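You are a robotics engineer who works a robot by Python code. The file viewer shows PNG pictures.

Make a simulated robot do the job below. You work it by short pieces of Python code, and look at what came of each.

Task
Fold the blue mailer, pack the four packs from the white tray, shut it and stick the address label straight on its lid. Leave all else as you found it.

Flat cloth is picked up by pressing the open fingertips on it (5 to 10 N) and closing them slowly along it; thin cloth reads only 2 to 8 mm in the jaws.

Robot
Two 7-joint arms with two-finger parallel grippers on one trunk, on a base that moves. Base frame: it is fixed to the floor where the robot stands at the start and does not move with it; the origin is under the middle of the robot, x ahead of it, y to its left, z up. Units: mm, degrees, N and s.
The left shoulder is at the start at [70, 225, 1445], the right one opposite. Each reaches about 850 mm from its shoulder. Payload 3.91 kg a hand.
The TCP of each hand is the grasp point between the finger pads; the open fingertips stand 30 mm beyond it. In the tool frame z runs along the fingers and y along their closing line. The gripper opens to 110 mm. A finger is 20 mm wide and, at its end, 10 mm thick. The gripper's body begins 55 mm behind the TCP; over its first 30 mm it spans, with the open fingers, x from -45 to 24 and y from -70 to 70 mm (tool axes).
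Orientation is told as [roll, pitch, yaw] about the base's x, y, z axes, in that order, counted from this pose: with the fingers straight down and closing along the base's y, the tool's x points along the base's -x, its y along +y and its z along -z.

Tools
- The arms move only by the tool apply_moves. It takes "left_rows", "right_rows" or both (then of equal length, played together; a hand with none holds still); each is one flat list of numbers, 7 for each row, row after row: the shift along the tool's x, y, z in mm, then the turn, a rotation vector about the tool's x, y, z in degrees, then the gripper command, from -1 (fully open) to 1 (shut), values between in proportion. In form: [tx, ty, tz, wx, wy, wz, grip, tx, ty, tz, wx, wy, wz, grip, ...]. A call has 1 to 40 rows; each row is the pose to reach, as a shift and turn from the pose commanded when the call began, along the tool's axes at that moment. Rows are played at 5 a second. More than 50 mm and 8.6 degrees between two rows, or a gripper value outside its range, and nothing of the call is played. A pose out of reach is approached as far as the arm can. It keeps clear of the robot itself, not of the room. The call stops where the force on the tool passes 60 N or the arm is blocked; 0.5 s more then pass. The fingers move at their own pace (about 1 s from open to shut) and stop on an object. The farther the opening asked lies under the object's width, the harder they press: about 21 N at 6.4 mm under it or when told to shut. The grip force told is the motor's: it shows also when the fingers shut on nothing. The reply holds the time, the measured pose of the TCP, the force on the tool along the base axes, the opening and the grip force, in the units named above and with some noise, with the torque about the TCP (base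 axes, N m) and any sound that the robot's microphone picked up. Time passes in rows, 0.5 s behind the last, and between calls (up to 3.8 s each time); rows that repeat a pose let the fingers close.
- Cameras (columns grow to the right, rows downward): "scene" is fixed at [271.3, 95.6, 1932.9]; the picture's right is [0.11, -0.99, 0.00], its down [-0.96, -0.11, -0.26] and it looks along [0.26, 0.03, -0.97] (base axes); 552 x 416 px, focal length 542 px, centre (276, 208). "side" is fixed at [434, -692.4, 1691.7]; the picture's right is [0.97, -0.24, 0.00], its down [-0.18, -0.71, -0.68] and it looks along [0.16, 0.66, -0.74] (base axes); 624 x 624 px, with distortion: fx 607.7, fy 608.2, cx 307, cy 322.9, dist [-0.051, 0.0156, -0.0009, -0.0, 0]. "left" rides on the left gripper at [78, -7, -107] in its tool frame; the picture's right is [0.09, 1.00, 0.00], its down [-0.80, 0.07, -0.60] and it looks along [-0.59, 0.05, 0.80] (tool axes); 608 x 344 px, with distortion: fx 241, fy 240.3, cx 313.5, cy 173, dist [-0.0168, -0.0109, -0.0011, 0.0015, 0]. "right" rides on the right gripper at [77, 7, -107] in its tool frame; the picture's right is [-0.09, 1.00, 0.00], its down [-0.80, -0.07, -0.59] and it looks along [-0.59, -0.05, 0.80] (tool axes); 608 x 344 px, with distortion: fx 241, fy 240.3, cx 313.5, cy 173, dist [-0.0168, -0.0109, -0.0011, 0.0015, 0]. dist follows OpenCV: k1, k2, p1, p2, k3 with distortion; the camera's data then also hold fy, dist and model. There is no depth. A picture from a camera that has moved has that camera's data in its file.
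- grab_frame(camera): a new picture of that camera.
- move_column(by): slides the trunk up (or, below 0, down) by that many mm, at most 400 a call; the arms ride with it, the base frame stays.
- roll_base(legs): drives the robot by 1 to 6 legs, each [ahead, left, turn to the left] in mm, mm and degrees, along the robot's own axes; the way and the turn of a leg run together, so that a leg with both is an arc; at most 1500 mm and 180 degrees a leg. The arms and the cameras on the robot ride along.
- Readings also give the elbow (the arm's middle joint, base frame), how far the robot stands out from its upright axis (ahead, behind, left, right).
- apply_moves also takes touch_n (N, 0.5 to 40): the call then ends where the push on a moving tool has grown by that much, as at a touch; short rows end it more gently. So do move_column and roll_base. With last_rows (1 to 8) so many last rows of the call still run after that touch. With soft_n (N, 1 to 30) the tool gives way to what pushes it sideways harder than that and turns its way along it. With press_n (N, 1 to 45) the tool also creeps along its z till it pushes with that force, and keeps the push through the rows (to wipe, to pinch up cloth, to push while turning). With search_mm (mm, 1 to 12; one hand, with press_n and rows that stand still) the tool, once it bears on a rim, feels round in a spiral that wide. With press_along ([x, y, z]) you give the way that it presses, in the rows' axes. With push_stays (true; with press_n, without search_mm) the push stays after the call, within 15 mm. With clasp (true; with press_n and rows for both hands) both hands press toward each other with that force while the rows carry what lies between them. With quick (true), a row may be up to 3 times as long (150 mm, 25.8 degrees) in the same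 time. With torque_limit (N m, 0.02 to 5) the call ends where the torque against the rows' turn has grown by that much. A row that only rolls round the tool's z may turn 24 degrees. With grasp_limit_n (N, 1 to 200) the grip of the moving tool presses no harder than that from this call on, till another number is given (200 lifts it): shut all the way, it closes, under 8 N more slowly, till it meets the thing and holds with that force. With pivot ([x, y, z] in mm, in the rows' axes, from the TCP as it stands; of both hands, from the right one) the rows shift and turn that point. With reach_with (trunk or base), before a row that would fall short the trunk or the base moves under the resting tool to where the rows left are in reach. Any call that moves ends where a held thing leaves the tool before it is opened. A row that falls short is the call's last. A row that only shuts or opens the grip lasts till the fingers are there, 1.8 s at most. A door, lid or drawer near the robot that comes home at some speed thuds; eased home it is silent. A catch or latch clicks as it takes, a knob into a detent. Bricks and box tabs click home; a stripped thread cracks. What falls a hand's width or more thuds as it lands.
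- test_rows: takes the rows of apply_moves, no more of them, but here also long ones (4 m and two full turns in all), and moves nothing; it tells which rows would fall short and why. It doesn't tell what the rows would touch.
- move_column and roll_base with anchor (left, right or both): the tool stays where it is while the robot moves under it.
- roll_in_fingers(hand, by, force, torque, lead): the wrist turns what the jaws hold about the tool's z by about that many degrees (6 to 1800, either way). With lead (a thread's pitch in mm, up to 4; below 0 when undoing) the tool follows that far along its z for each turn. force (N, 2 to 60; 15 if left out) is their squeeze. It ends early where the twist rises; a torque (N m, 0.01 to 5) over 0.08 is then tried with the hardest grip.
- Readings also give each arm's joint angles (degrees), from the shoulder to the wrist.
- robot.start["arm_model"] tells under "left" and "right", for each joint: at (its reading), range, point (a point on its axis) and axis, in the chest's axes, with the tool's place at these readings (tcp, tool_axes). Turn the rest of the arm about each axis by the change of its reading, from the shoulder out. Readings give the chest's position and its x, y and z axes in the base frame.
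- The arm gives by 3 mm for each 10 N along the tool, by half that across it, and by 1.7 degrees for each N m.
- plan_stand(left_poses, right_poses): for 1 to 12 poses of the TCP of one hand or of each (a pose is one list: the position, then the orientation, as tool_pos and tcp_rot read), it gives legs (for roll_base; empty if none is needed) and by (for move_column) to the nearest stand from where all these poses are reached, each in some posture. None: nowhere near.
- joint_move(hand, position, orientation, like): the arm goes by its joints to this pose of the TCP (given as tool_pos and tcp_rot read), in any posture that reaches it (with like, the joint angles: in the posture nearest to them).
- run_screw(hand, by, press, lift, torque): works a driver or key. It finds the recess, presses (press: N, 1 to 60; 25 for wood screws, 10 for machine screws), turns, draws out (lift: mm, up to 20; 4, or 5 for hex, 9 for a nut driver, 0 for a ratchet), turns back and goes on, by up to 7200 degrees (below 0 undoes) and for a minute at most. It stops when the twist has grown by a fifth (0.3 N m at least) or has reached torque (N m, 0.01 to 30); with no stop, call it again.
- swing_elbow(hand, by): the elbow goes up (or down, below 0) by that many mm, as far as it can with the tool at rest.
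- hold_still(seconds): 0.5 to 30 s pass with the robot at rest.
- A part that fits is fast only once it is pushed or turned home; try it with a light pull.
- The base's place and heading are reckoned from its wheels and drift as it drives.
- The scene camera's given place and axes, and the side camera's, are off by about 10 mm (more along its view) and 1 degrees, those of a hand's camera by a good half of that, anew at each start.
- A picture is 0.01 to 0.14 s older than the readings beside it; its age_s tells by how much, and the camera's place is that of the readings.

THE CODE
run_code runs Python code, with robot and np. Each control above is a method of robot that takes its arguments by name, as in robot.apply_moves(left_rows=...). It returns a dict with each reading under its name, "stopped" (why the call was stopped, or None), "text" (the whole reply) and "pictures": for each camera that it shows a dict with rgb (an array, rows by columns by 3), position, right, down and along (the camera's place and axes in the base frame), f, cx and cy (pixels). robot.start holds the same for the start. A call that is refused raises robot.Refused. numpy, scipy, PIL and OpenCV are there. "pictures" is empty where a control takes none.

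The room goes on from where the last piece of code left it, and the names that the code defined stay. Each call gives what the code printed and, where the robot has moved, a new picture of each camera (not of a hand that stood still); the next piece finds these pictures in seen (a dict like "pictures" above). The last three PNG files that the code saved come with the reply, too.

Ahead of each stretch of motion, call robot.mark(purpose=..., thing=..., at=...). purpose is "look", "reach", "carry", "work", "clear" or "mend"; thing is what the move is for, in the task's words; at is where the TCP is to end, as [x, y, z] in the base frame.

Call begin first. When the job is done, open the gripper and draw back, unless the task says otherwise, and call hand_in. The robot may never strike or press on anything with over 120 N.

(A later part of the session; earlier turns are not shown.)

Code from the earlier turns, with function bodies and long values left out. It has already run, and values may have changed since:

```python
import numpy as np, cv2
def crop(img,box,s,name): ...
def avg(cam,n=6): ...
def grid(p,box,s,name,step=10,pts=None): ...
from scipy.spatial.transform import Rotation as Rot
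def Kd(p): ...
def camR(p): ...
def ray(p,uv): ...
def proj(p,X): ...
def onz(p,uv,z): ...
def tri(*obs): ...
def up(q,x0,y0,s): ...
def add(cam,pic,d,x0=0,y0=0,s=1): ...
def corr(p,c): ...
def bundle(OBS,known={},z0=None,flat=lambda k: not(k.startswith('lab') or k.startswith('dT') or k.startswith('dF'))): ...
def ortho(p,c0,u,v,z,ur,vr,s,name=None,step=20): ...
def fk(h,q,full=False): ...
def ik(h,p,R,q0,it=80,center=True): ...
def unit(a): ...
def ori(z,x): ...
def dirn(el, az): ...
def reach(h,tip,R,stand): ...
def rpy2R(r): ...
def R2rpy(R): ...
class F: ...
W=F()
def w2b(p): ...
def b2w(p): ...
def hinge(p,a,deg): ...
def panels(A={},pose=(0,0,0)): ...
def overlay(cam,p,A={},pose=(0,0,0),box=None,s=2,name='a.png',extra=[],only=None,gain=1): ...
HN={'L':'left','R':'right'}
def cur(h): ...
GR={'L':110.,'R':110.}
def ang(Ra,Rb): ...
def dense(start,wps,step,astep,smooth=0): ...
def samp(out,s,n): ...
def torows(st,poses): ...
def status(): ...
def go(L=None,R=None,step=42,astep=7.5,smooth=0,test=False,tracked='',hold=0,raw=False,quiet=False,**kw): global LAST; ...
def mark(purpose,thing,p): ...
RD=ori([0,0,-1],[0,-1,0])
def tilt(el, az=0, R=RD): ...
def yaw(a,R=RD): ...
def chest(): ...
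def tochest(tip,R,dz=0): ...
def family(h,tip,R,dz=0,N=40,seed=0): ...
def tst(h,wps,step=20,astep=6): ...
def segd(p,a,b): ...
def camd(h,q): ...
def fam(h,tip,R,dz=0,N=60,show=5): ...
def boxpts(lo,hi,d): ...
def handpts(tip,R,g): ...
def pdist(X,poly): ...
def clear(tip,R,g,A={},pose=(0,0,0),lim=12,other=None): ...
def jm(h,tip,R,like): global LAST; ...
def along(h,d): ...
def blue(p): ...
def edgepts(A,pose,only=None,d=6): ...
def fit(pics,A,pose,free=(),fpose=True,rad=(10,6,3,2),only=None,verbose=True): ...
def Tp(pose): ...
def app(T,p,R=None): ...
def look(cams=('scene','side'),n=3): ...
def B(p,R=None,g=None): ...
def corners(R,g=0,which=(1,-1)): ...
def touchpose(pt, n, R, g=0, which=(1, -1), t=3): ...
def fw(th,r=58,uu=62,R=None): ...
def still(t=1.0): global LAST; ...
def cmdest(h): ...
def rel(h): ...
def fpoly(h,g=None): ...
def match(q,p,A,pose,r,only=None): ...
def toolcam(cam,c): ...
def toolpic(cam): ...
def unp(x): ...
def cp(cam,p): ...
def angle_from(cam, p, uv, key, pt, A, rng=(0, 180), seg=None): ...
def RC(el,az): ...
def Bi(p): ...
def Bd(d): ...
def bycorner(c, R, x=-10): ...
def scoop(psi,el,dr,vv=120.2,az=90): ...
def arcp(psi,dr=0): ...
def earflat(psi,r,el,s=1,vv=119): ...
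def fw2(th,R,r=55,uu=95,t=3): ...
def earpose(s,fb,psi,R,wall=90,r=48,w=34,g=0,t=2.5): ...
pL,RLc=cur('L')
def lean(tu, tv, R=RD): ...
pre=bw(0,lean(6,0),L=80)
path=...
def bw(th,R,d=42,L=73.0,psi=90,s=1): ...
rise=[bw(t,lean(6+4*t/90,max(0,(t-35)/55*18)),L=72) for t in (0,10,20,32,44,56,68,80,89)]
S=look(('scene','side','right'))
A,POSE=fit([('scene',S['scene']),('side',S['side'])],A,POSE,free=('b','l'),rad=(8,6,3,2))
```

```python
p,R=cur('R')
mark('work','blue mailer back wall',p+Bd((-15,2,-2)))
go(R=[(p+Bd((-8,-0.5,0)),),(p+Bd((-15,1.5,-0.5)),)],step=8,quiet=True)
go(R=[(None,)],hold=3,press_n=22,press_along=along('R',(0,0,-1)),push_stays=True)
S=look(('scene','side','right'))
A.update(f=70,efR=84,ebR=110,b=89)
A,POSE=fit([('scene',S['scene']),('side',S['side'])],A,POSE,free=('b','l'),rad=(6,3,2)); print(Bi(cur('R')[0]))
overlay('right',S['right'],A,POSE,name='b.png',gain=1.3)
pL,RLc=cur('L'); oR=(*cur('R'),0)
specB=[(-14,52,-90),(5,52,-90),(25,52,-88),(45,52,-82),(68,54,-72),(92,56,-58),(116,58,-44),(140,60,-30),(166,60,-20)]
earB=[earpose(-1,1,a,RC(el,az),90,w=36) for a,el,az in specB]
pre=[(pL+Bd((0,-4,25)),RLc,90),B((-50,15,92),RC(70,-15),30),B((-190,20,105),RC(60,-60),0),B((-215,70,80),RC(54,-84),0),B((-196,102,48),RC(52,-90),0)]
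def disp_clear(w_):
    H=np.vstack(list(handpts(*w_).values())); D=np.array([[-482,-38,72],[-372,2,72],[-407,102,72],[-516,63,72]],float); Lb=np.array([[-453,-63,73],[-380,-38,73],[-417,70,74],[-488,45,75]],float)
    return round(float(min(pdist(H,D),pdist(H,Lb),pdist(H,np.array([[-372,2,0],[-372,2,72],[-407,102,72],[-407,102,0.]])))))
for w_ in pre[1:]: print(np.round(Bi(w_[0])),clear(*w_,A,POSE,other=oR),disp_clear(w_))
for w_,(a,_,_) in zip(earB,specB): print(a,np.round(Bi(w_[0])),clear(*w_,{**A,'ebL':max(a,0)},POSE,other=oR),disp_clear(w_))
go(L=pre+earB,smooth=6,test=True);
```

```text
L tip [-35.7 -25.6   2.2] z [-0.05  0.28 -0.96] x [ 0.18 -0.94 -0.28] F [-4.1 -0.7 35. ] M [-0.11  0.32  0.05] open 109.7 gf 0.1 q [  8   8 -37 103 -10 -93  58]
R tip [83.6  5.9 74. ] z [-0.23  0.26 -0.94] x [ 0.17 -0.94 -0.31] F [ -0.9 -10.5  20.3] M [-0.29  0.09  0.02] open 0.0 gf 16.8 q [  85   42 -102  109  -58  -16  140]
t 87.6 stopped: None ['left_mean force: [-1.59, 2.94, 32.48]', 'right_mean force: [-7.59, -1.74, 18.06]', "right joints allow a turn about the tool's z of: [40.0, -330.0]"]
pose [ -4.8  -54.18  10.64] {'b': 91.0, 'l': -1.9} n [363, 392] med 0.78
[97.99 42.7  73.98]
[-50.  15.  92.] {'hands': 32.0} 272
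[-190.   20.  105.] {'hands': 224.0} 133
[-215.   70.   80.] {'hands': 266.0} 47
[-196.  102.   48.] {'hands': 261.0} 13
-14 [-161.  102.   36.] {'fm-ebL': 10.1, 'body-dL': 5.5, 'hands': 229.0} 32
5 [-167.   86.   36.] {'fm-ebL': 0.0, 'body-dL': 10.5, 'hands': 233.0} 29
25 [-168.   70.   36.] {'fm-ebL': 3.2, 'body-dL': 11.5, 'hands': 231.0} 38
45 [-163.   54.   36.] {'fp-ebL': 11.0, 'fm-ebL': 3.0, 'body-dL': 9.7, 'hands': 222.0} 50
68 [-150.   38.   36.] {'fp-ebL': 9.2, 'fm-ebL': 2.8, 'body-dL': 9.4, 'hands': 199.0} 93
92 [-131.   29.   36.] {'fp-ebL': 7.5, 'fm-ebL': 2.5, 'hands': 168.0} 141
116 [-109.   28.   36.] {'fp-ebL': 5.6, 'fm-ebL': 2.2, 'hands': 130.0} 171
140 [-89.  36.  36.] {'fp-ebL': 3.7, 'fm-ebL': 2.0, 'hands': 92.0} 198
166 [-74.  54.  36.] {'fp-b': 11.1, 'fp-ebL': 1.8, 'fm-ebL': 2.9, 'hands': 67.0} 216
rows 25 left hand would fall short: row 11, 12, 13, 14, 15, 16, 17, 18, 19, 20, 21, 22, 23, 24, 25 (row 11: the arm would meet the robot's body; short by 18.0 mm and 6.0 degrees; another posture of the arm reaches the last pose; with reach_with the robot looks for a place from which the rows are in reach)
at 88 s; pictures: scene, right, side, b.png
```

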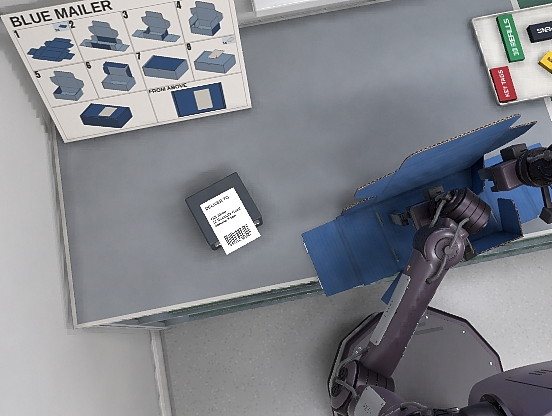

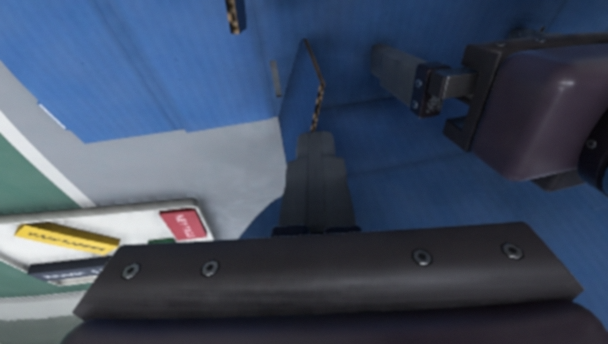

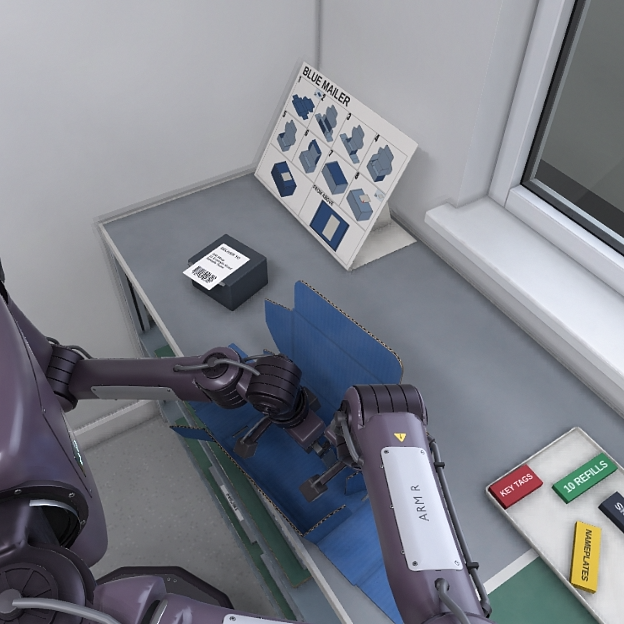

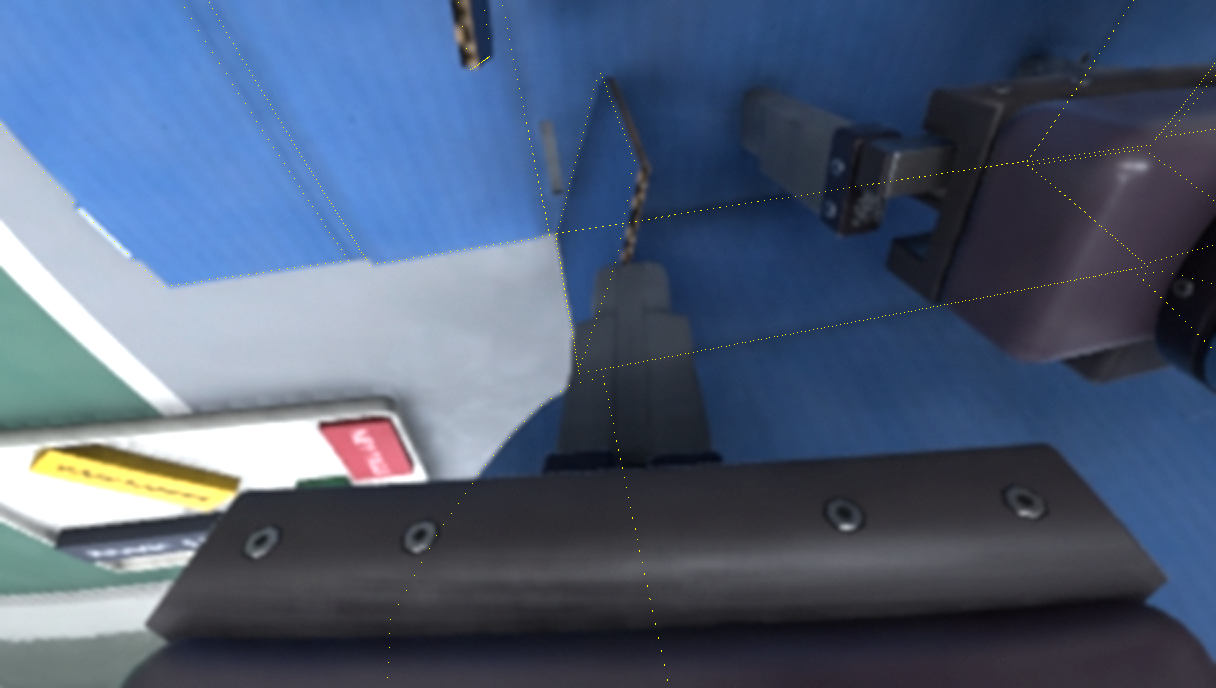

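```python
p,R=cur('R')
go(R=[(p+Bd((0,-5,0)),)],step=5,hold=1,press_n=22,press_along=along('R',(0,0,-1)),push_stays=True)
oR=(*cur('R'),0)
specB=[(-14,-50,0),(5,-50,0),(25,-48,3),(45,-44,7),(68,-38,12),(92,-32,16),(116,-26,20),(140,-22,23),(166,-20,25)]
earB=[earpose(-1,1,a,lean(tu,tv),91,w=36) for a,tu,tv in specB]
pre=[(pL+Bd((0,-4,25)),RLc,90),B((-50,15,92),lean(-10,16),30),B((-190,20,105),lean(-35,8),0),B((-215,70,80),lean(-48,0),0),B((-196,102,48),lean(-50,0),0)]
for w_ in pre[1:]: print(np.round(Bi(w_[0])),clear(*w_,A,POSE,other=oR),disp_clear(w_))
for w_,(a,_,_) in zip(earB,specB): print(a,np.round(Bi(w_[0])),clear(*w_,{**A,'ebL':max(a,0)},POSE,other=oR),disp_clear(w_))
go(L=pre+earB,smooth=6,test=True);
fam('L',*earB[0][:2],show=4); fam('L',*earB[-1][:2],show=4);
```

```text
L tip [-35.7 -25.5   2.2] z [-0.05  0.28 -0.96] x [ 0.18 -0.94 -0.28] F [-2.3 -1.6 34.7] M [-0.12  0.27  0.01] open 109.7 gf 0.1 q [  7   8 -37 103 -10 -94  58]
R tip [84.8  3.5 73. ] z [-0.23  0.27 -0.94] x [ 0.17 -0.93 -0.31] F [-0.8 -5.5 18.7] M [-0.2   0.07  0.06] open 0.0 gf 16.9 q [  85   42 -102  109  -57  -17  140]
t 88.2 stopped: None ["right joints allow a turn about the tool's z of: [40.0, -330.0]"]
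[-50.  15.  92.] {'hands': 45.0} 259
[-190.   20.  105.] {'hands': 231.0} 106
[-215.   70.   80.] {'hands': 268.0} 37
[-196.  102.   48.] {'hands': 265.0} 11
-14 [-161.  101.   36.] {'body-dL': 2.4, 'hands': 232.0} 28
5 [-167.   85.   36.] {'fp-ebL': 2.9, 'fm-ebL': 2.5, 'body-dL': 8.2, 'hands': 235.0} 26
25 [-168.   69.   36.] {'fp-ebL': 5.6, 'fm-ebL': 2.5, 'body-dL': 5.2, 'hands': 231.0} 40
45 [-163.   53.   36.] {'fp-ebL': 8.1, 'fm-ebL': 2.5, 'hands': 218.0} 56
68 [-149.   37.   35.] {'fp-ebL': 10.2, 'fm-ebL': 2.5, 'hands': 192.0} 90
92 [-128.   28.   35.] {'fp-ebL': 10.9, 'fm-ebL': 2.5, 'hands': 159.0} 128
116 [-110.   27.   35.] {'fp-ebL': 10.0, 'fm-ebL': 2.5, 'hands': 131.0} 160
140 [-91.  34.  35.] {'fp-ebL': 7.4, 'fm-ebL': 2.5, 'hands': 105.0} 184
166 [-74.  53.  36.] {'fp-ebL': 3.4, 'fm-ebL': 2.5, 'body-dL': 11.4, 'hands': 88.0} 196
rows 17 left hand would fall short: row 4, 5, 6, 7, 8, 9, 10, 11, 12, 13, 14, 15, 16, 17 (row 4: the arm would meet the robot's body; short by 10.0 mm and 2.0 degrees; another posture of the arm reaches the last pose; with reach_with the robot looks for a place from which the rows are in reach)
L [-181.97   15.77   36.43] z [ 0.75  0.14 -0.64] x [ 0.18 -0.98  0.  ] 0
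      [ 21  38 -14  76 -82  -1 100] elbow [ 171.  407. -215.] j5 [ 457.  408. -218.] 175
      [ 21  38 -14  76 -82  -1 100] elbow [ 171.  407. -215.] j5 [ 457.  408. -218.] 175
      [ 27  48 -32  80 -70  12 107] elbow [ 174.  443. -177.] j5 [ 454.  396. -207.] 168
      [  69   62 -102   88  -29   32  132] elbow [212. 482. -59.] j5 [ 436.  376. -202.] 142
L [-87.67 -15.98  35.58] z [ 0.26  0.45 -0.85] x [ 0.17 -0.89 -0.42] 0
      [  2  20 -16 113 -62 -62  95] elbow [  96.  326. -282.] j5 [ 352.  222. -209.] 152
      [ -4   8  -7 114 -59 -69  77] elbow [  64.  263. -298.] j5 [ 337.  219. -225.] 133
      [ -8   0  -3 115 -50 -73  61] elbow [  45.  224. -300.] j5 [ 323.  210. -235.] 116
      [-12  -8  -3 116 -32 -75  38] elbow [  24.  185. -295.] j5 [ 304.  188. -242.] 93
at 88 s; pictures: scene, side
```

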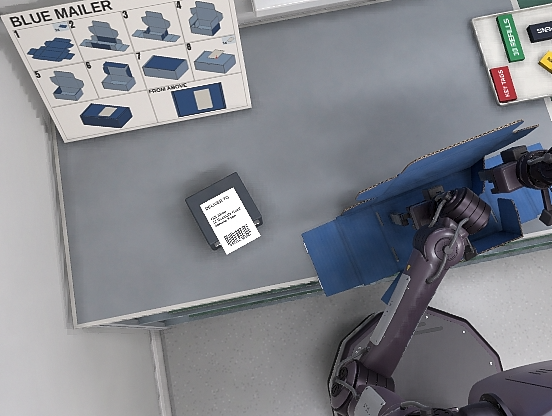

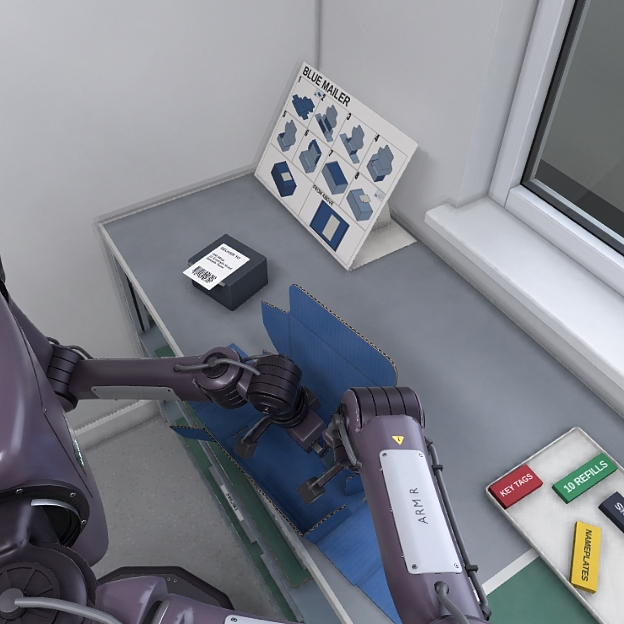

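```python
mark('clear','blue mailer base',B((-35,20,50)))
go(L=[(pL+Bd((0,-4,20)),RLc,95),B((-36,20,50),lean(-4,17),50)],step=25,tracked=rel('L'),quiet=True)
mark('reach','blue mailer left back ear',earB[0][0])
LAST=robot.swing_elbow(hand='left',by=110); status()
pre=[B((-65,15,92),lean(-14,16),10),B((-165,25,100),lean(-38,8),0),B((-188,70,90),lean(-50,0),0),B((-186,102,76),lean(-51,0),0)]
specB=[(-14,-52,0),(5,-52,0),(25,-50,3),(45,-45,7),(68,-38,12),(92,-32,16),(116,-26,20),(140,-22,23),(166,-20,25)]
earB=[earpose(-1,1,a,lean(tu,tv),91,w=36,r=50) for a,tu,tv in specB]
for w_ in pre: print(np.round(Bi(w_[0])),clear(*w_,A,POSE,other=oR),disp_clear(w_))
go(L=pre+earB,smooth=6,test=True);
```

```text
L tip [-43.7 -42.8  41.5] z [ 0.02  0.28 -0.96] x [ 0.17 -0.95 -0.27] F [ 0.1  0.6 -0.6] M [-0.01  0.02  0.  ] open 49.7 gf 0.0 q [ 13  15 -52 111  49 -99  14]
R tip [85.   4.2 72.8] z [-0.24  0.27 -0.93] x [ 0.17 -0.93 -0.31] F [-0.3 -3.6 23. ] M [-0.13  0.07  0.01] open 0.0 gf 17.0 q [  85   42 -102  110  -57  -18  140]
t 91.6 stopped: None ['left hand out of reach, approached as far as the arm can: row 1']
[-65.  15.  92.] {'hands': 67.0} 240
[-165.   25.  100.] {'hands': 210.0} 115
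[-188.   70.   90.] {'hands': 240.0} 56
[-186.  102.   76.] {'hands': 248.0} 37
rows 15 left hand would fall short: row 3, 4, 5, 6, 7, 8, 9, 10, 11, 12, 13, 14, 15 (row 3: the arm would meet the robot's body; short by 33.0 mm and 7.0 degrees; another posture of the arm reaches the last pose; with reach_with the robot looks for a place from which the rows are in reach)
at 92 s; pictures: scene, left, side
```

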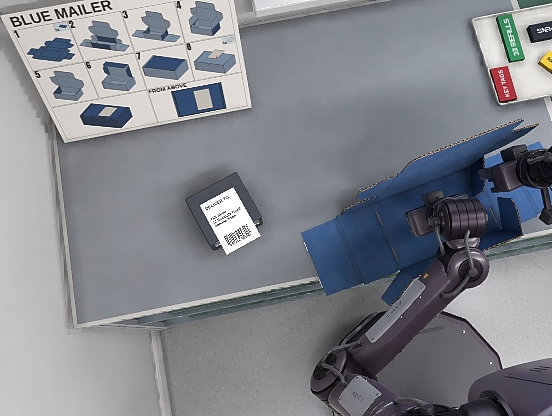

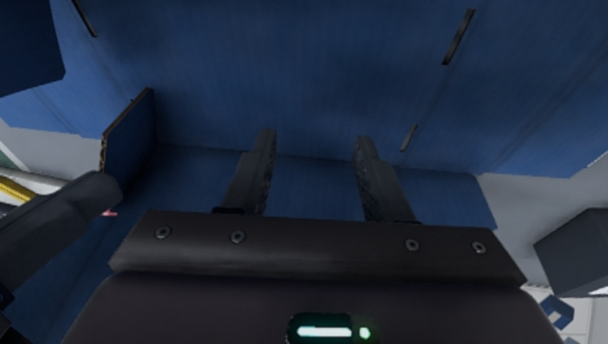

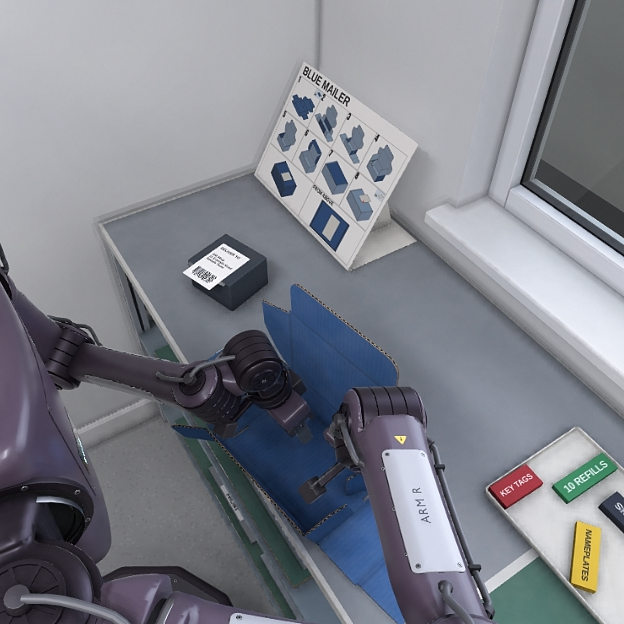

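```python
def fromchest(h,q):
    c,Ac=chest(); P_,R=fk(HN[h],q); Rw=W.R.T@Ac@R; return b2w(c+Ac@P_)+30*Rw[:,2],Rw
def simjm(h,tip,R,like,A,n=10,other=None,g=None,lim=20):
    pc,Rc=tochest(tip,R); q1,e,a=ik(HN[h],pc,Rc,like,it=40,center=False); q0=np.array(LAST[HN[h]+'_joint angles']); print('to',np.round(q1),round(e,1),round(a,1))
    for t in np.linspace(0,1,n+1):
        q=q0+(q1-q0)*t; p,Rw=fromchest(h,q); g_=GR[h] if g is None else g
        print('  ',np.round(Bi(p)),Rw[:,2],round(camd(h,q)),clear(p,Rw,g_,A,POSE,lim=lim,other=other),disp_clear((p,Rw,g_)))
    return q1
oR=(*cur('R'),0)
w_=B((-150,10,135),lean(-35,10),0)
fam('L',*w_[:2],show=5)
q1=simjm('L',w_[0],w_[1],[35,50,-55,112,-62,-20,130],A,other=oR)
```

```text
L [-154.07  -72.04  135.  ] z [ 0.54  0.25 -0.81] x [ 0.18 -0.97 -0.17] 0
      [  9  52  -7 125 -82 -12 132] elbow [ 116.  461. -181.] j5 [344. 326. -75.] 177
      [  9  52  -7 125 -82 -12 132] elbow [ 116.  461. -181.] j5 [344. 326. -75.] 177
      [ 15  64 -19 126 -69  -6 135] elbow [ 119.  493. -127.] j5 [340. 321. -72.] 173
      [ 19  68 -25 127 -65  -5 137] elbow [ 121.  501. -107.] j5 [338. 319. -71.] 172
      [-37 135   3 130   0   7 159] elbow [209. 437. 159.] j5 [326. 311. -69.] 159
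to [ 31.  74. -41. 128. -58.  -2. 139.] 0.0 0.0
   [-40.  15.  43.] [ 0.02  0.29 -0.96] 49 {'hands': 23.0} 264
   [-61.  73.  66.] [-0.05  0.49 -0.87] 68 {'fp-b': 0.3, 'fp-l': 0.5, 'fp-ebL': 19.9, 'fp-dL': 8.9, 'fm-b': 0.3, 'fm-l': 0.1, 'body-l': 6.6, 'body-dL': 11.3, 'hands': 41.0} 239
   [-71. 118.  96.] [-0.05  0.66 -0.75] 89 {'fp-l': 0.0, 'fp-dL': 0.0, 'fm-l': 0.0, 'body-l': 0.5, 'body-t': 9.2, 'body-dL': 0.6, 'hands': 53.0} 228
   [-71. 148. 127.] [ 0.01  0.78 -0.63] 110 {'fp-l': 0.8, 'fp-dL': 1.1, 'fm-l': 0.1, 'body-l': 0.1, 'body-t': 0.3, 'body-dL': 0.0, 'hands': 64.0} 221
   [-64. 162. 153.] [ 0.11  0.84 -0.53] 130 {'fp-l': 14.2, 'fp-dL': 14.3, 'fm-l': 3.5, 'fm-t': 18.2, 'body-l': 0.1, 'body-t': 0.1, 'body-dL': 0.0, 'hands': 75.0} 221
   [-56. 161. 169.] [ 0.24  0.85 -0.47] 148 {'fp-l': 17.6, 'fp-dL': 17.5, 'fm-l': 0.1, 'fm-t': 6.5, 'body-l': 0.0, 'body-t': 0.0, 'body-dL': 0.3, 'cam-l': 19.4, 'cam-dL': 15.7, 'hands': 83.0} 222
   [-53. 147. 174.] [ 0.37  0.8  -0.47] 163 {'fp-l': 12.9, 'fp-dL': 11.2, 'fm-l': 0.1, 'fm-t': 0.0, 'body-l': 0.3, 'body-t': 0.0, 'body-dL': 0.4, 'hands': 91.0} 218
   [-58. 122. 169.] [ 0.48  0.71 -0.52] 174 {'fp-l': 10.4, 'fp-dL': 0.0, 'fm-l': 0.0, 'fm-t': 1.2, 'body-l': 0.6, 'body-t': 0.1, 'body-dL': 0.1, 'hands': 101.0} 209
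   [-75.  90. 158.] [ 0.55  0.58 -0.6 ] 180 {'fp-l': 2.5, 'fp-dL': 0.0, 'fm-l': 0.0, 'body-l': 15.7, 'body-t': 4.5, 'body-dL': 0.9, 'hands': 101.0} 197
   [-107.   52.  144.] [ 0.57  0.42 -0.71] 177 {'fp-l': 18.1, 'fp-dL': 6.1, 'body-dL': 10.7, 'hands': 126.0} 179
   [-150.   10.  135.] [ 0.54  0.25 -0.81] 170 {'hands': 167.0} 157
at 92 s; pictures: none, as the robot has not moved
```

```python
def selfmotion(h,tip,R,q0,sgn,n=14,st=10):
    pc,Rc=tochest(tip,R); q=ik(HN[h],pc,Rc,q0,it=20,center=False)[0]; prev=None; out=[]
    for i in range(n):
        P_,RR,pts,axs=fk(HN[h],q,True); J=np.vstack([np.cross(axs,P_-pts).T,200*axs.T]); nv=np.linalg.svd(J)[2][-1]
        nv=nv*np.sign(nv[4]*sgn if prev is None else nv@prev); prev=nv; out.append((q,pts[3]))
        q=ik(HN[h],pc,Rc,q+st*nv,it=10,center=False)[0]
    return out
p,R=cur('L'); qL=np.array(LAST['left_joint angles'])
for q,e in selfmotion('L',p,R,qL,-1,20,13): print(np.round(q).astype(int),np.round(e),round(camd('L',q)))
for nm,wp in dict(a=[B((-40,15,50),lean(-25,17),10)],b=[B((-40,15,50),lean(-4,17,yaw(40)),10)],c=[B((-40,15,50),lean(-4,17,yaw(-40)),10)],d=[B((-40,15,50),lean(-4,35),10)],e=[B((-40,15,95),lean(-4,35),10),B((-200,15,100),lean(-10,35),0)],f=[B((-40,15,60),lean(-10,25,yaw(30)),10),B((-60,15,95),lean(-20,20,yaw(40)),10),B((-165,25,100),lean(-38,8,yaw(30)),0),pre[2],pre[3],earB[0]]).items(): print(nm,tst('L',wp,step=30,astep=7))
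```

```text
[ 13  14 -51 110  49 -99  14] [ 143.  283. -284.] 49
[ 10  13 -48 111  39 -98  20] [ 130.  279. -288.] 54
[  8  12 -44 112  28 -97  26] [ 119.  275. -291.] 60
[  6  11 -40 112  18 -97  33] [ 109.  269. -294.] 66
[  4   9 -37 113   8 -97  40] [ 102.  263. -296.] 72
[  2   8 -33 113  -3 -96  46] [  95.  255. -298.] 79
[  2   6 -30 113 -13 -97  53] [  91.  245. -299.] 85
[  1   3 -27 112 -24 -97  59] [  89.  235. -299.] 91
[  1   1 -24 111 -34 -98  66] [  88.  223. -300.] 97
[  1  -2 -20 110 -44 -98  73] [  88.  209. -299.] 102
[   1   -5  -17  109  -55 -100   79] [  90.  194. -298.] 107
[   1   -9  -14  108  -65 -101   85] [  92.  177. -295.] 111
[   2  -13  -10  106  -75 -104   91] [  95.  157. -291.] 113
[   2  -16   -7  105  -82 -106   94] [  97.  140. -286.] 114
[   2  -16   -7  105  -82 -106   94] [  97.  140. -286.] 114
[   2  -16   -7  105  -82 -106   94] [  97.  140. -286.] 114
[   2  -16   -7  105  -82 -106   94] [  97.  140. -286.] 114
[   2  -16   -7  105  -82 -106   94] [  97.  140. -286.] 114
[   2  -16   -7  105  -82 -106   94] [  97.  140. -286.] 114
[   2  -16   -7  105  -82 -106   94] [  97.  140. -286.] 114
a ((3, 3, "the arm would meet the robot's body", ' short by 3.0 mm and 4.0 degrees', array([-47., -47.,  50.])), array([-13, -19, -17, 118,  41, -85, -27]), array([  20.,  125., -279.]))
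b ('every row is in reach', array([  19,   17,  -60,  111,   63, -102,   48]), array([ 170.,  299., -272.]))
c ('every row is in reach', array([  9,  15, -48, 114,  34, -98, -15]), array([ 127.,  288., -287.]))
d ('every row is in reach', array([ 29,  30, -82, 117,  54, -87,  38]), array([ 198.,  359., -235.]))
e ('every row is in reach', array([-29, -14,  -7, 140,  32, -74, -32]), array([ -58.,  152., -264.]))
f ((9, 18, "the arm would meet the robot's body", ' short by 29.0 mm and 5.0 degrees', array([-118.,  -55.,   97.])), array([  -5,   -8,  -11,  125,   61, -106,   -6]), array([  59.,  183., -297.]))
at 92 s; pictures: scene, side
```

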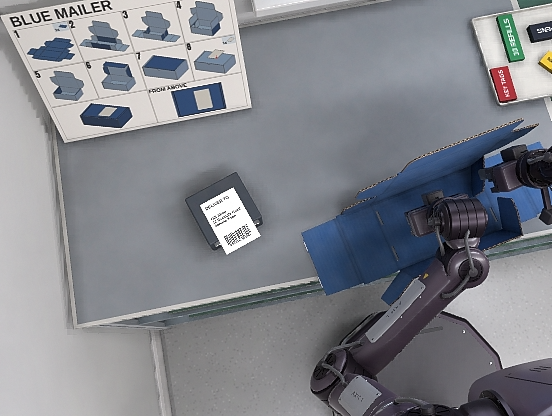

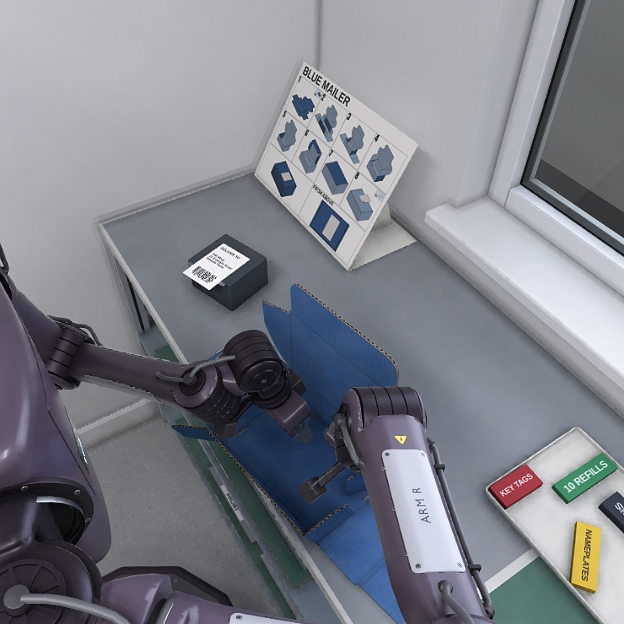

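```python
import itertools,time
t0=time.time(); good=[]
for tv,yw,tu,ww in itertools.product((32,42,52),(0,30,-30),(-10,-25),(90,)):
    wp=[B((-42,15,70),lean(-4,tv*0.8,yaw(yw*0.6)),15),B((-80,22,ww),lean(tu*0.5,tv,yaw(yw)),0),B((-150,35,ww),lean(tu-15,tv*0.7,yaw(yw*0.6)),0),pre[2],pre[3],earB[0],earB[3],earB[6],earB[8]]
    r=tst('L',wp,step=40,astep=7.5); print(tv,yw,tu,r[0] if isinstance(r[0],str) else r[0][:4],r[1])
print(time.time()-t0)
```

```text
32 0 -10 (7, 18, "the arm would meet the robot's body", ' short by 10.0 mm and 5.0 degrees') [   0  -21   12  121   45 -109  -49]
32 0 -25 every row is in reach [-12 -21 -10 116  45 -74 -44]
32 30 -10 (8, 20, "the arm would meet the robot's body", ' short by 20.0 mm and 6.0 degrees') [ -9 -18  -1 127  49 -97 -31]
32 30 -25 every row is in reach [-12 -21 -10 116  46 -74 -44]
32 -30 -10 (11, 22, "the arm would meet the robot's body", ' short by 7.0 mm and 5.0 degrees') [   4  -21   16  117   41 -113  -57]
32 -30 -25 every row is in reach [-12 -21 -10 116  45 -74 -44]
42 0 -10 every row is in reach [-12 -21 -10 116  45 -74 -44]
42 0 -25 every row is in reach [ 13  35 -32 114 -59 -54 111]
42 30 -10 every row is in reach [-12 -21 -10 116  46 -74 -44]
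42 30 -25 every row is in reach [ 13  35 -32 114 -59 -54 111]
42 -30 -10 every row is in reach [-12 -21 -10 116  45 -74 -44]
42 -30 -25 every row is in reach [ 13  35 -32 114 -59 -54 110]
52 0 -10 every row is in reach [ 33  47 -57 115 -52 -45 126]
52 0 -25 every row is in reach [ 58  51 -86 116 -44 -39 138]
52 30 -10 every row is in reach [ 33  47 -57 115 -52 -46 126]
52 30 -25 every row is in reach [ 52  51 -79 116 -46 -40 135]
52 -30 -10 every row is in reach [ 31  46 -54 115 -53 -46 124]
52 -30 -25 every row is in reach [ 69  50 -99 116 -40 -37 143]
14.170957088470459
at 92 s; pictures: scene, side
```

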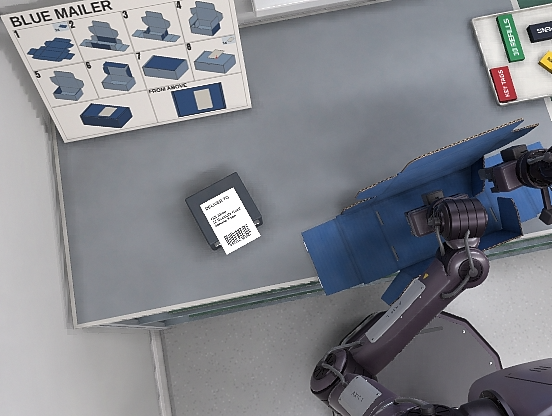

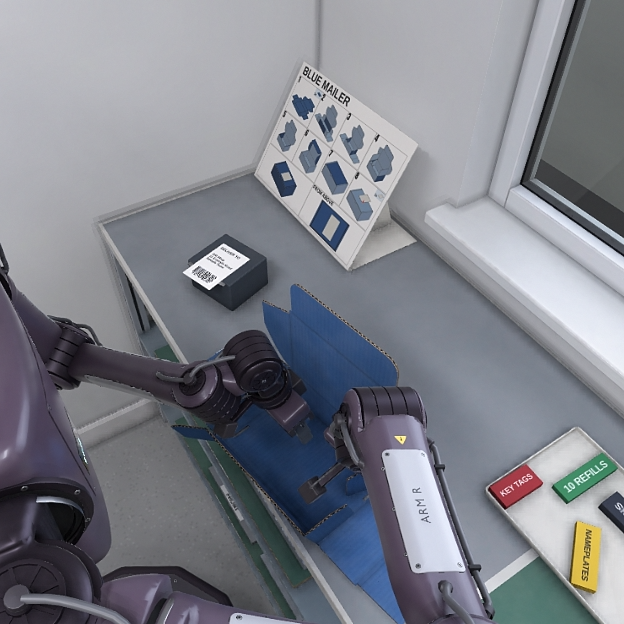

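```python
wp=[B((-42,15,70),lean(-4,34),15),B((-80,22,92),lean(-13,43),0),B((-150,35,92),lean(-40,30),0),pre[2],pre[3],earB[0]]
ps=go(L=wp,smooth=5,step=36,test=True)
for w_ in ps['L']: print(np.round(Bi(w_[0])),clear(*w_,A,POSE,other=oR),disp_clear(w_))
```

```text
rows 15 every row is in reach
[-38.  17.  53.] {'hands': 21.0} 270
[-41.  16.  64.] {'hands': 23.0} 275
[-53.  17.  76.] {'hands': 40.0} 265
[-74.  21.  89.] {'hands': 72.0} 241
[-93.  24.  92.] {'hands': 102.0} 214
[-109.   27.   92.] {'hands': 130.0} 187
[-126.   31.   92.] {'hands': 159.0} 160
[-143.   34.   92.] {'hands': 188.0} 134
[-155.   40.   92.] {'hands': 206.0} 113
[-164.   48.   91.] {'hands': 215.0} 97
[-173.   56.   91.] {'hands': 224.0} 82
[-181.   64.   90.] {'hands': 234.0} 68
[-187.   79.   86.] {'hands': 242.0} 49
[-180.  102.   66.] {'hands': 248.0} 32
[-163.  102.   36.] {'body-dL': 8.1, 'hands': 239.0} 23
at 92 s; pictures: scene, side
```

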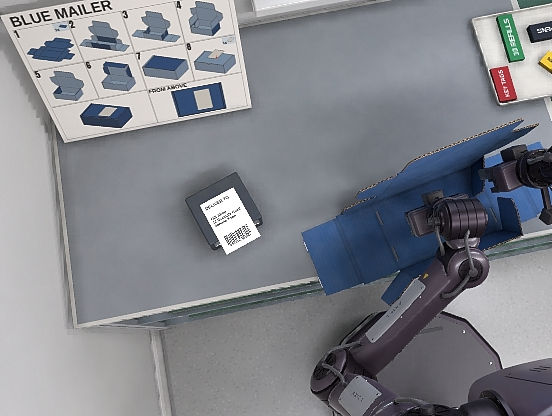

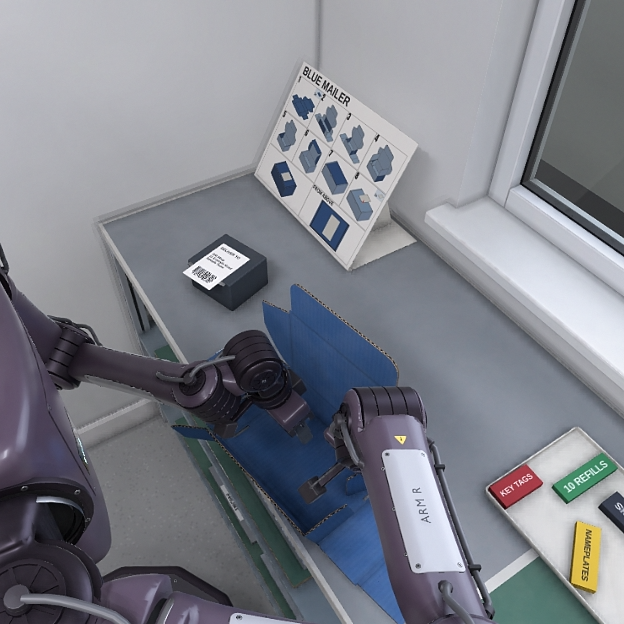

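```python
S=look(); A,POSE=fit([('scene',S['scene']),('side',S['side'])],A,POSE,free=('b','l'),rad=(6,3,2))
wp=[B((-42,15,70),lean(-4,34),15),B((-80,22,92),lean(-13,43),0),B((-150,35,92),lean(-40,30),0),B((-188,70,90),lean(-50,0),0),B((-186,102,76),lean(-51,0),0),earpose(-1,1,-14,lean(-52,0),91,w=36,r=50)]
mark('reach','blue mailer left back ear',wp[-1][0])
go(L=wp,smooth=5,step=30)
S=look(('scene','side','left')); print(Bi(cur('L')[0]))
overlay('left',S['left'],A,POSE,name='a.png',gain=1.3); overlay('side',S['side'],A,POSE,box=(130,230,480,560),s=3,name='b.png');
```

```text
pose [ -4.35 -51.82  10.65] {'b': 93.0, 'l': -1.6} n [405, 367] med 0.8
L tip [-181.6   17.1   39. ] z [ 0.77  0.15 -0.62] x [ 0.19 -0.98 -0.  ] F [-0.1 -0.2 -1. ] M [-0.02  0.01  0.01] open 0.0 gf 16.7 q [ 22  48 -26  82 -71  11 106]
R tip [85.   4.3 72.9] z [-0.23  0.27 -0.94] x [ 0.17 -0.93 -0.31] F [ 0.2 -4.7 21.2] M [-0.15  0.02  0.03] open 0.0 gf 16.7 q [  85   42 -102  110  -57  -18  141]
t 96.3 stopped: None ["left joints allow a turn about the tool's z of: [300.0, -70.0]"]
[-161.49  100.47   38.97]
at 96 s; pictures: scene, left, side, a.png, b.png
```

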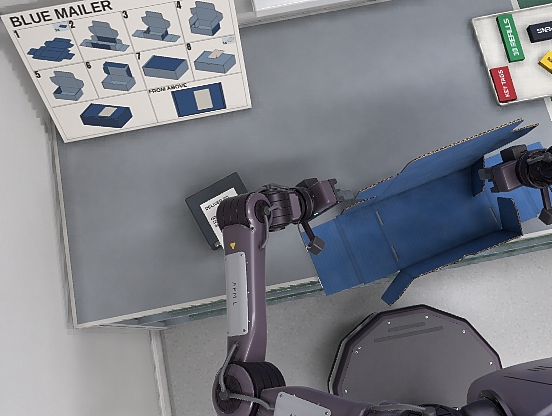

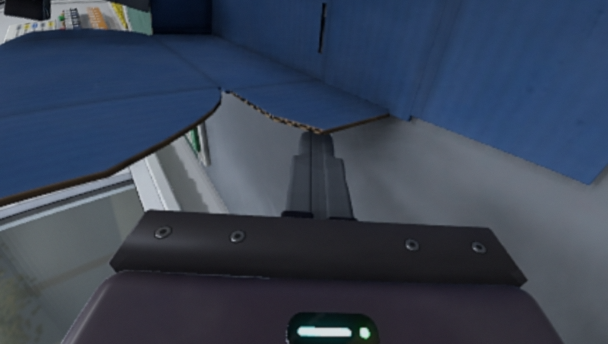

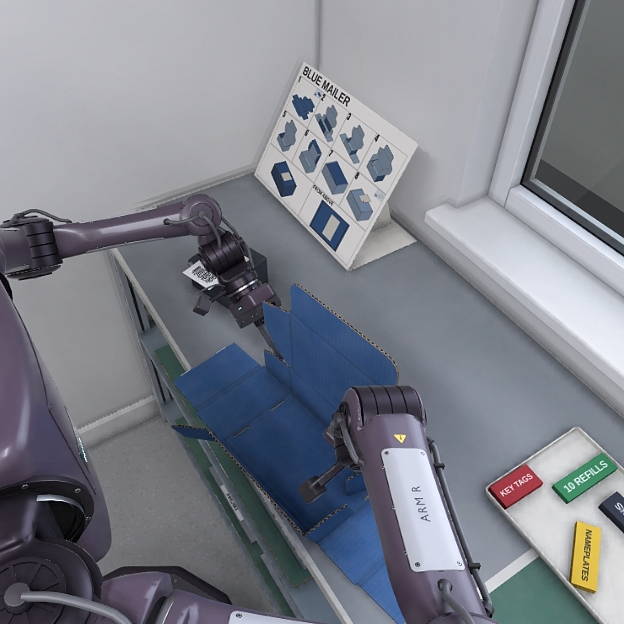

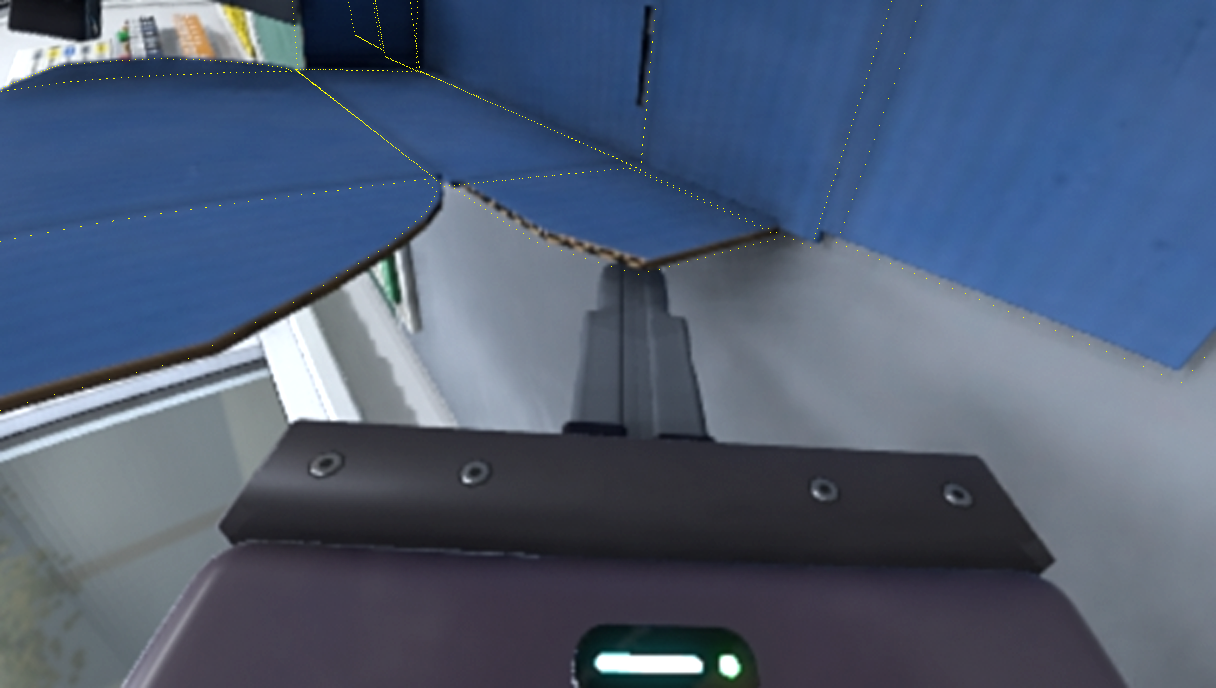

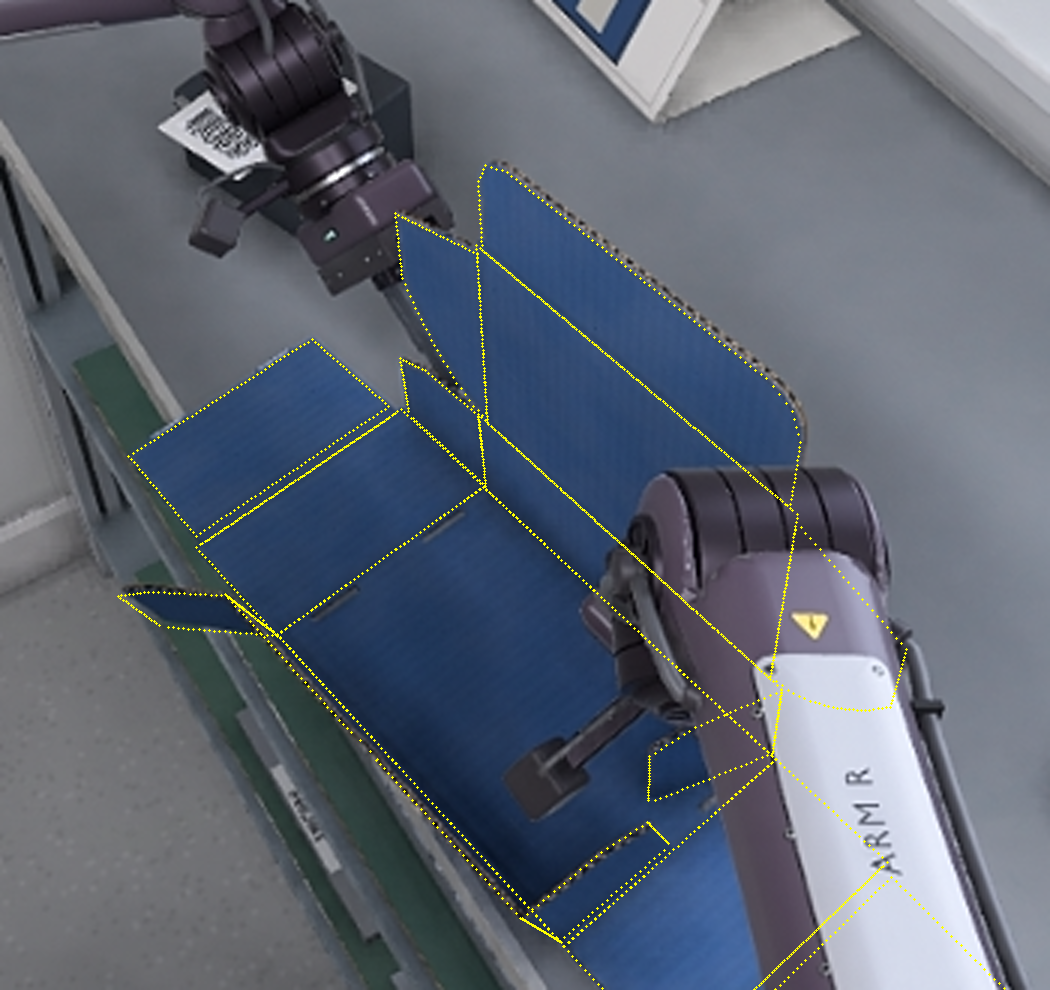

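```python
earB=[earpose(-1,1,a,lean(tu,tv),92,w=36,r=50) for a,tu,tv in specB]
mark('work','blue mailer left back ear',earB[-1][0])
go(L=earB[1:6],step=15,smooth=2)
S=look(('scene','side','left')); print(Bi(cur('L')[0]))
A['ebL']=92; A,POSE=fit([('scene',S['scene']),('side',S['side'])],A,POSE,free=('b','l'),rad=(8,6,3,2))
overlay('left',S['left'],A,POSE,name='a.png',gain=1.3); overlay('scene',S['scene'],A,POSE,box=(290,110,552,310),s=4,name='b.png');
```

```text
L tip [-141.6  -52.3   34.7] z [ 0.47  0.33 -0.82] x [ 0.18 -0.94 -0.28] F [-10.   -0.4   2.6] M [0.   0.16 0.  ] open 0.0 gf 16.2 q [  5  54 -24 118 -57 -24 114]
R tip [83.6  9.1 73.3] z [-0.23  0.28 -0.93] x [ 0.17 -0.93 -0.32] F [ 1.4 -0.1 21.3] M [-0.   -0.01 -0.05] open 0.0 gf 16.4 q [  85   42 -102  110  -57  -18  140]
t 98.3 stopped: None ["left joints allow a turn about the tool's z of: [290.0, -70.0]"]
[-134.95   24.88   34.66]
pose [  4.14 -52.5   11.89] {'b': 92.9, 'l': -1.4} n [440, 398] med 1.04
at 98 s; pictures: scene, left, side, a.png, b.png
```

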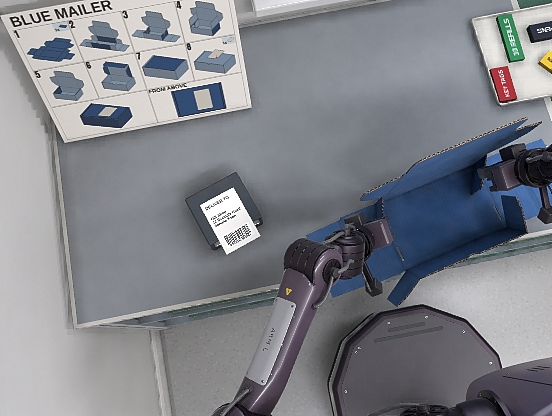

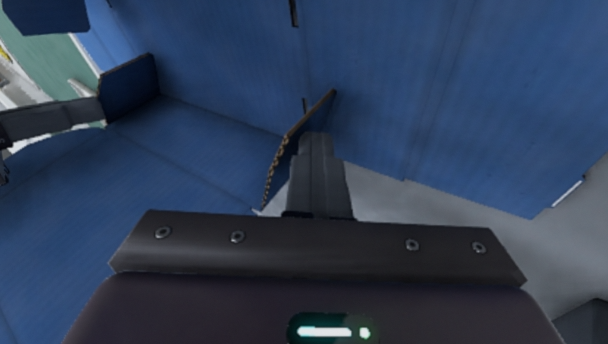

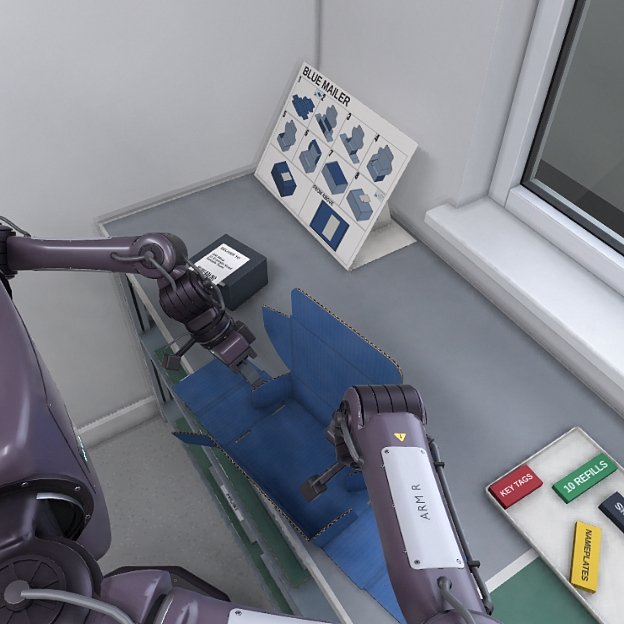

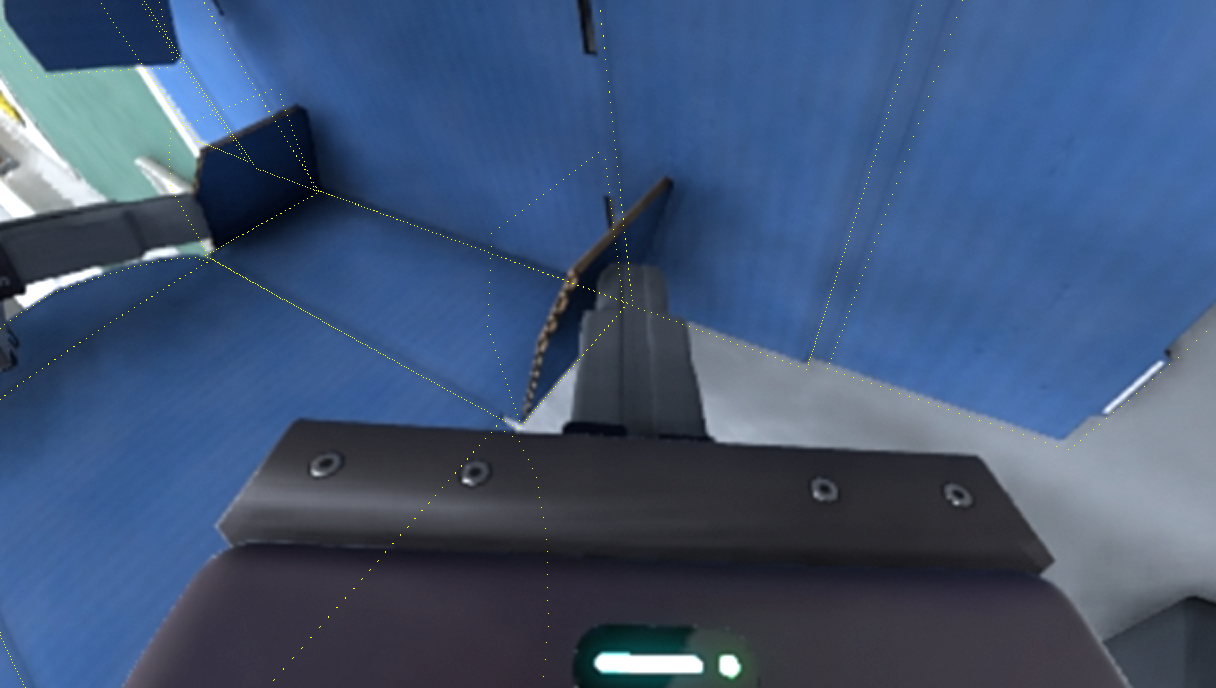

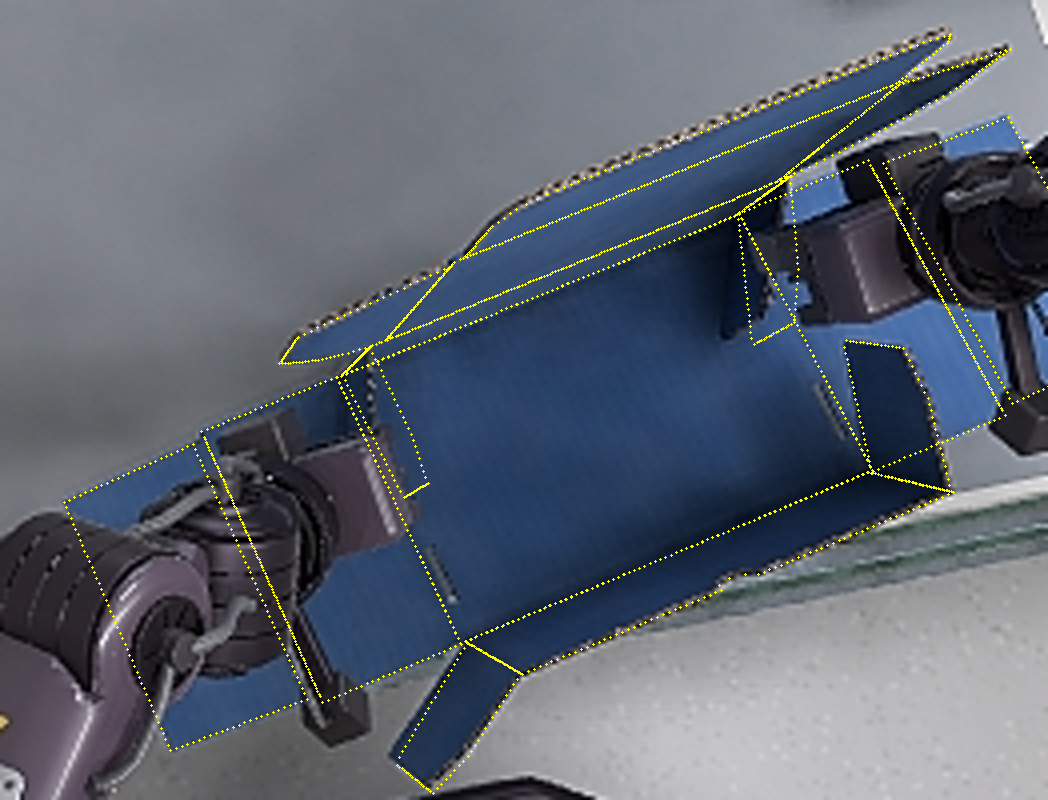

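```python
p,R=cur('R'); print(Bi(p))
mark('mend','blue mailer back wall',p+Bd((0,3,7)))
go(R=[(p+Bd((0,3,7)),)],step=4)
S=look(('scene','side','left'))
A.update(ebL=85,ebR=122,b=89); A,POSE=fit([('scene',S['scene']),('side',S['side'])],A,POSE,free=('b','l'),rad=(8,6,3,2)); print(Bi(cur('L')[0]),Bi(cur('R')[0]))
overlay('left',S['left'],A,POSE,name='a.png',gain=1.3);
```

```text
[90.49 43.94 73.27]
L tip [-137.4  -51.2   35.9] z [ 0.48  0.33 -0.82] x [ 0.17 -0.94 -0.28] F [-3.6 -1.5  3.9] M [-0.06 -0.02  0.  ] open 0.0 gf 16.4 q [  5  53 -24 118 -57 -24 114]
R tip [85.9  9.2 72.9] z [-0.23  0.27 -0.94] x [ 0.17 -0.94 -0.31] F [ 0.4 -0.8  9.4] M [-0.01 -0.01 -0.03] open 0.0 gf 16.7 q [  85   42 -102  109  -58  -17  140]
t 99.1 stopped: None ["right joints allow a turn about the tool's z of: [40.0, -330.0]"]
pose [  6.55 -52.36  12.07] {'b': 97.7, 'l': -13.3} n [412, 358] med 1.23
[-140.51   31.27   35.87] [90.49 43.6  72.87]
at 99 s; pictures: scene, left, side, a.png
```

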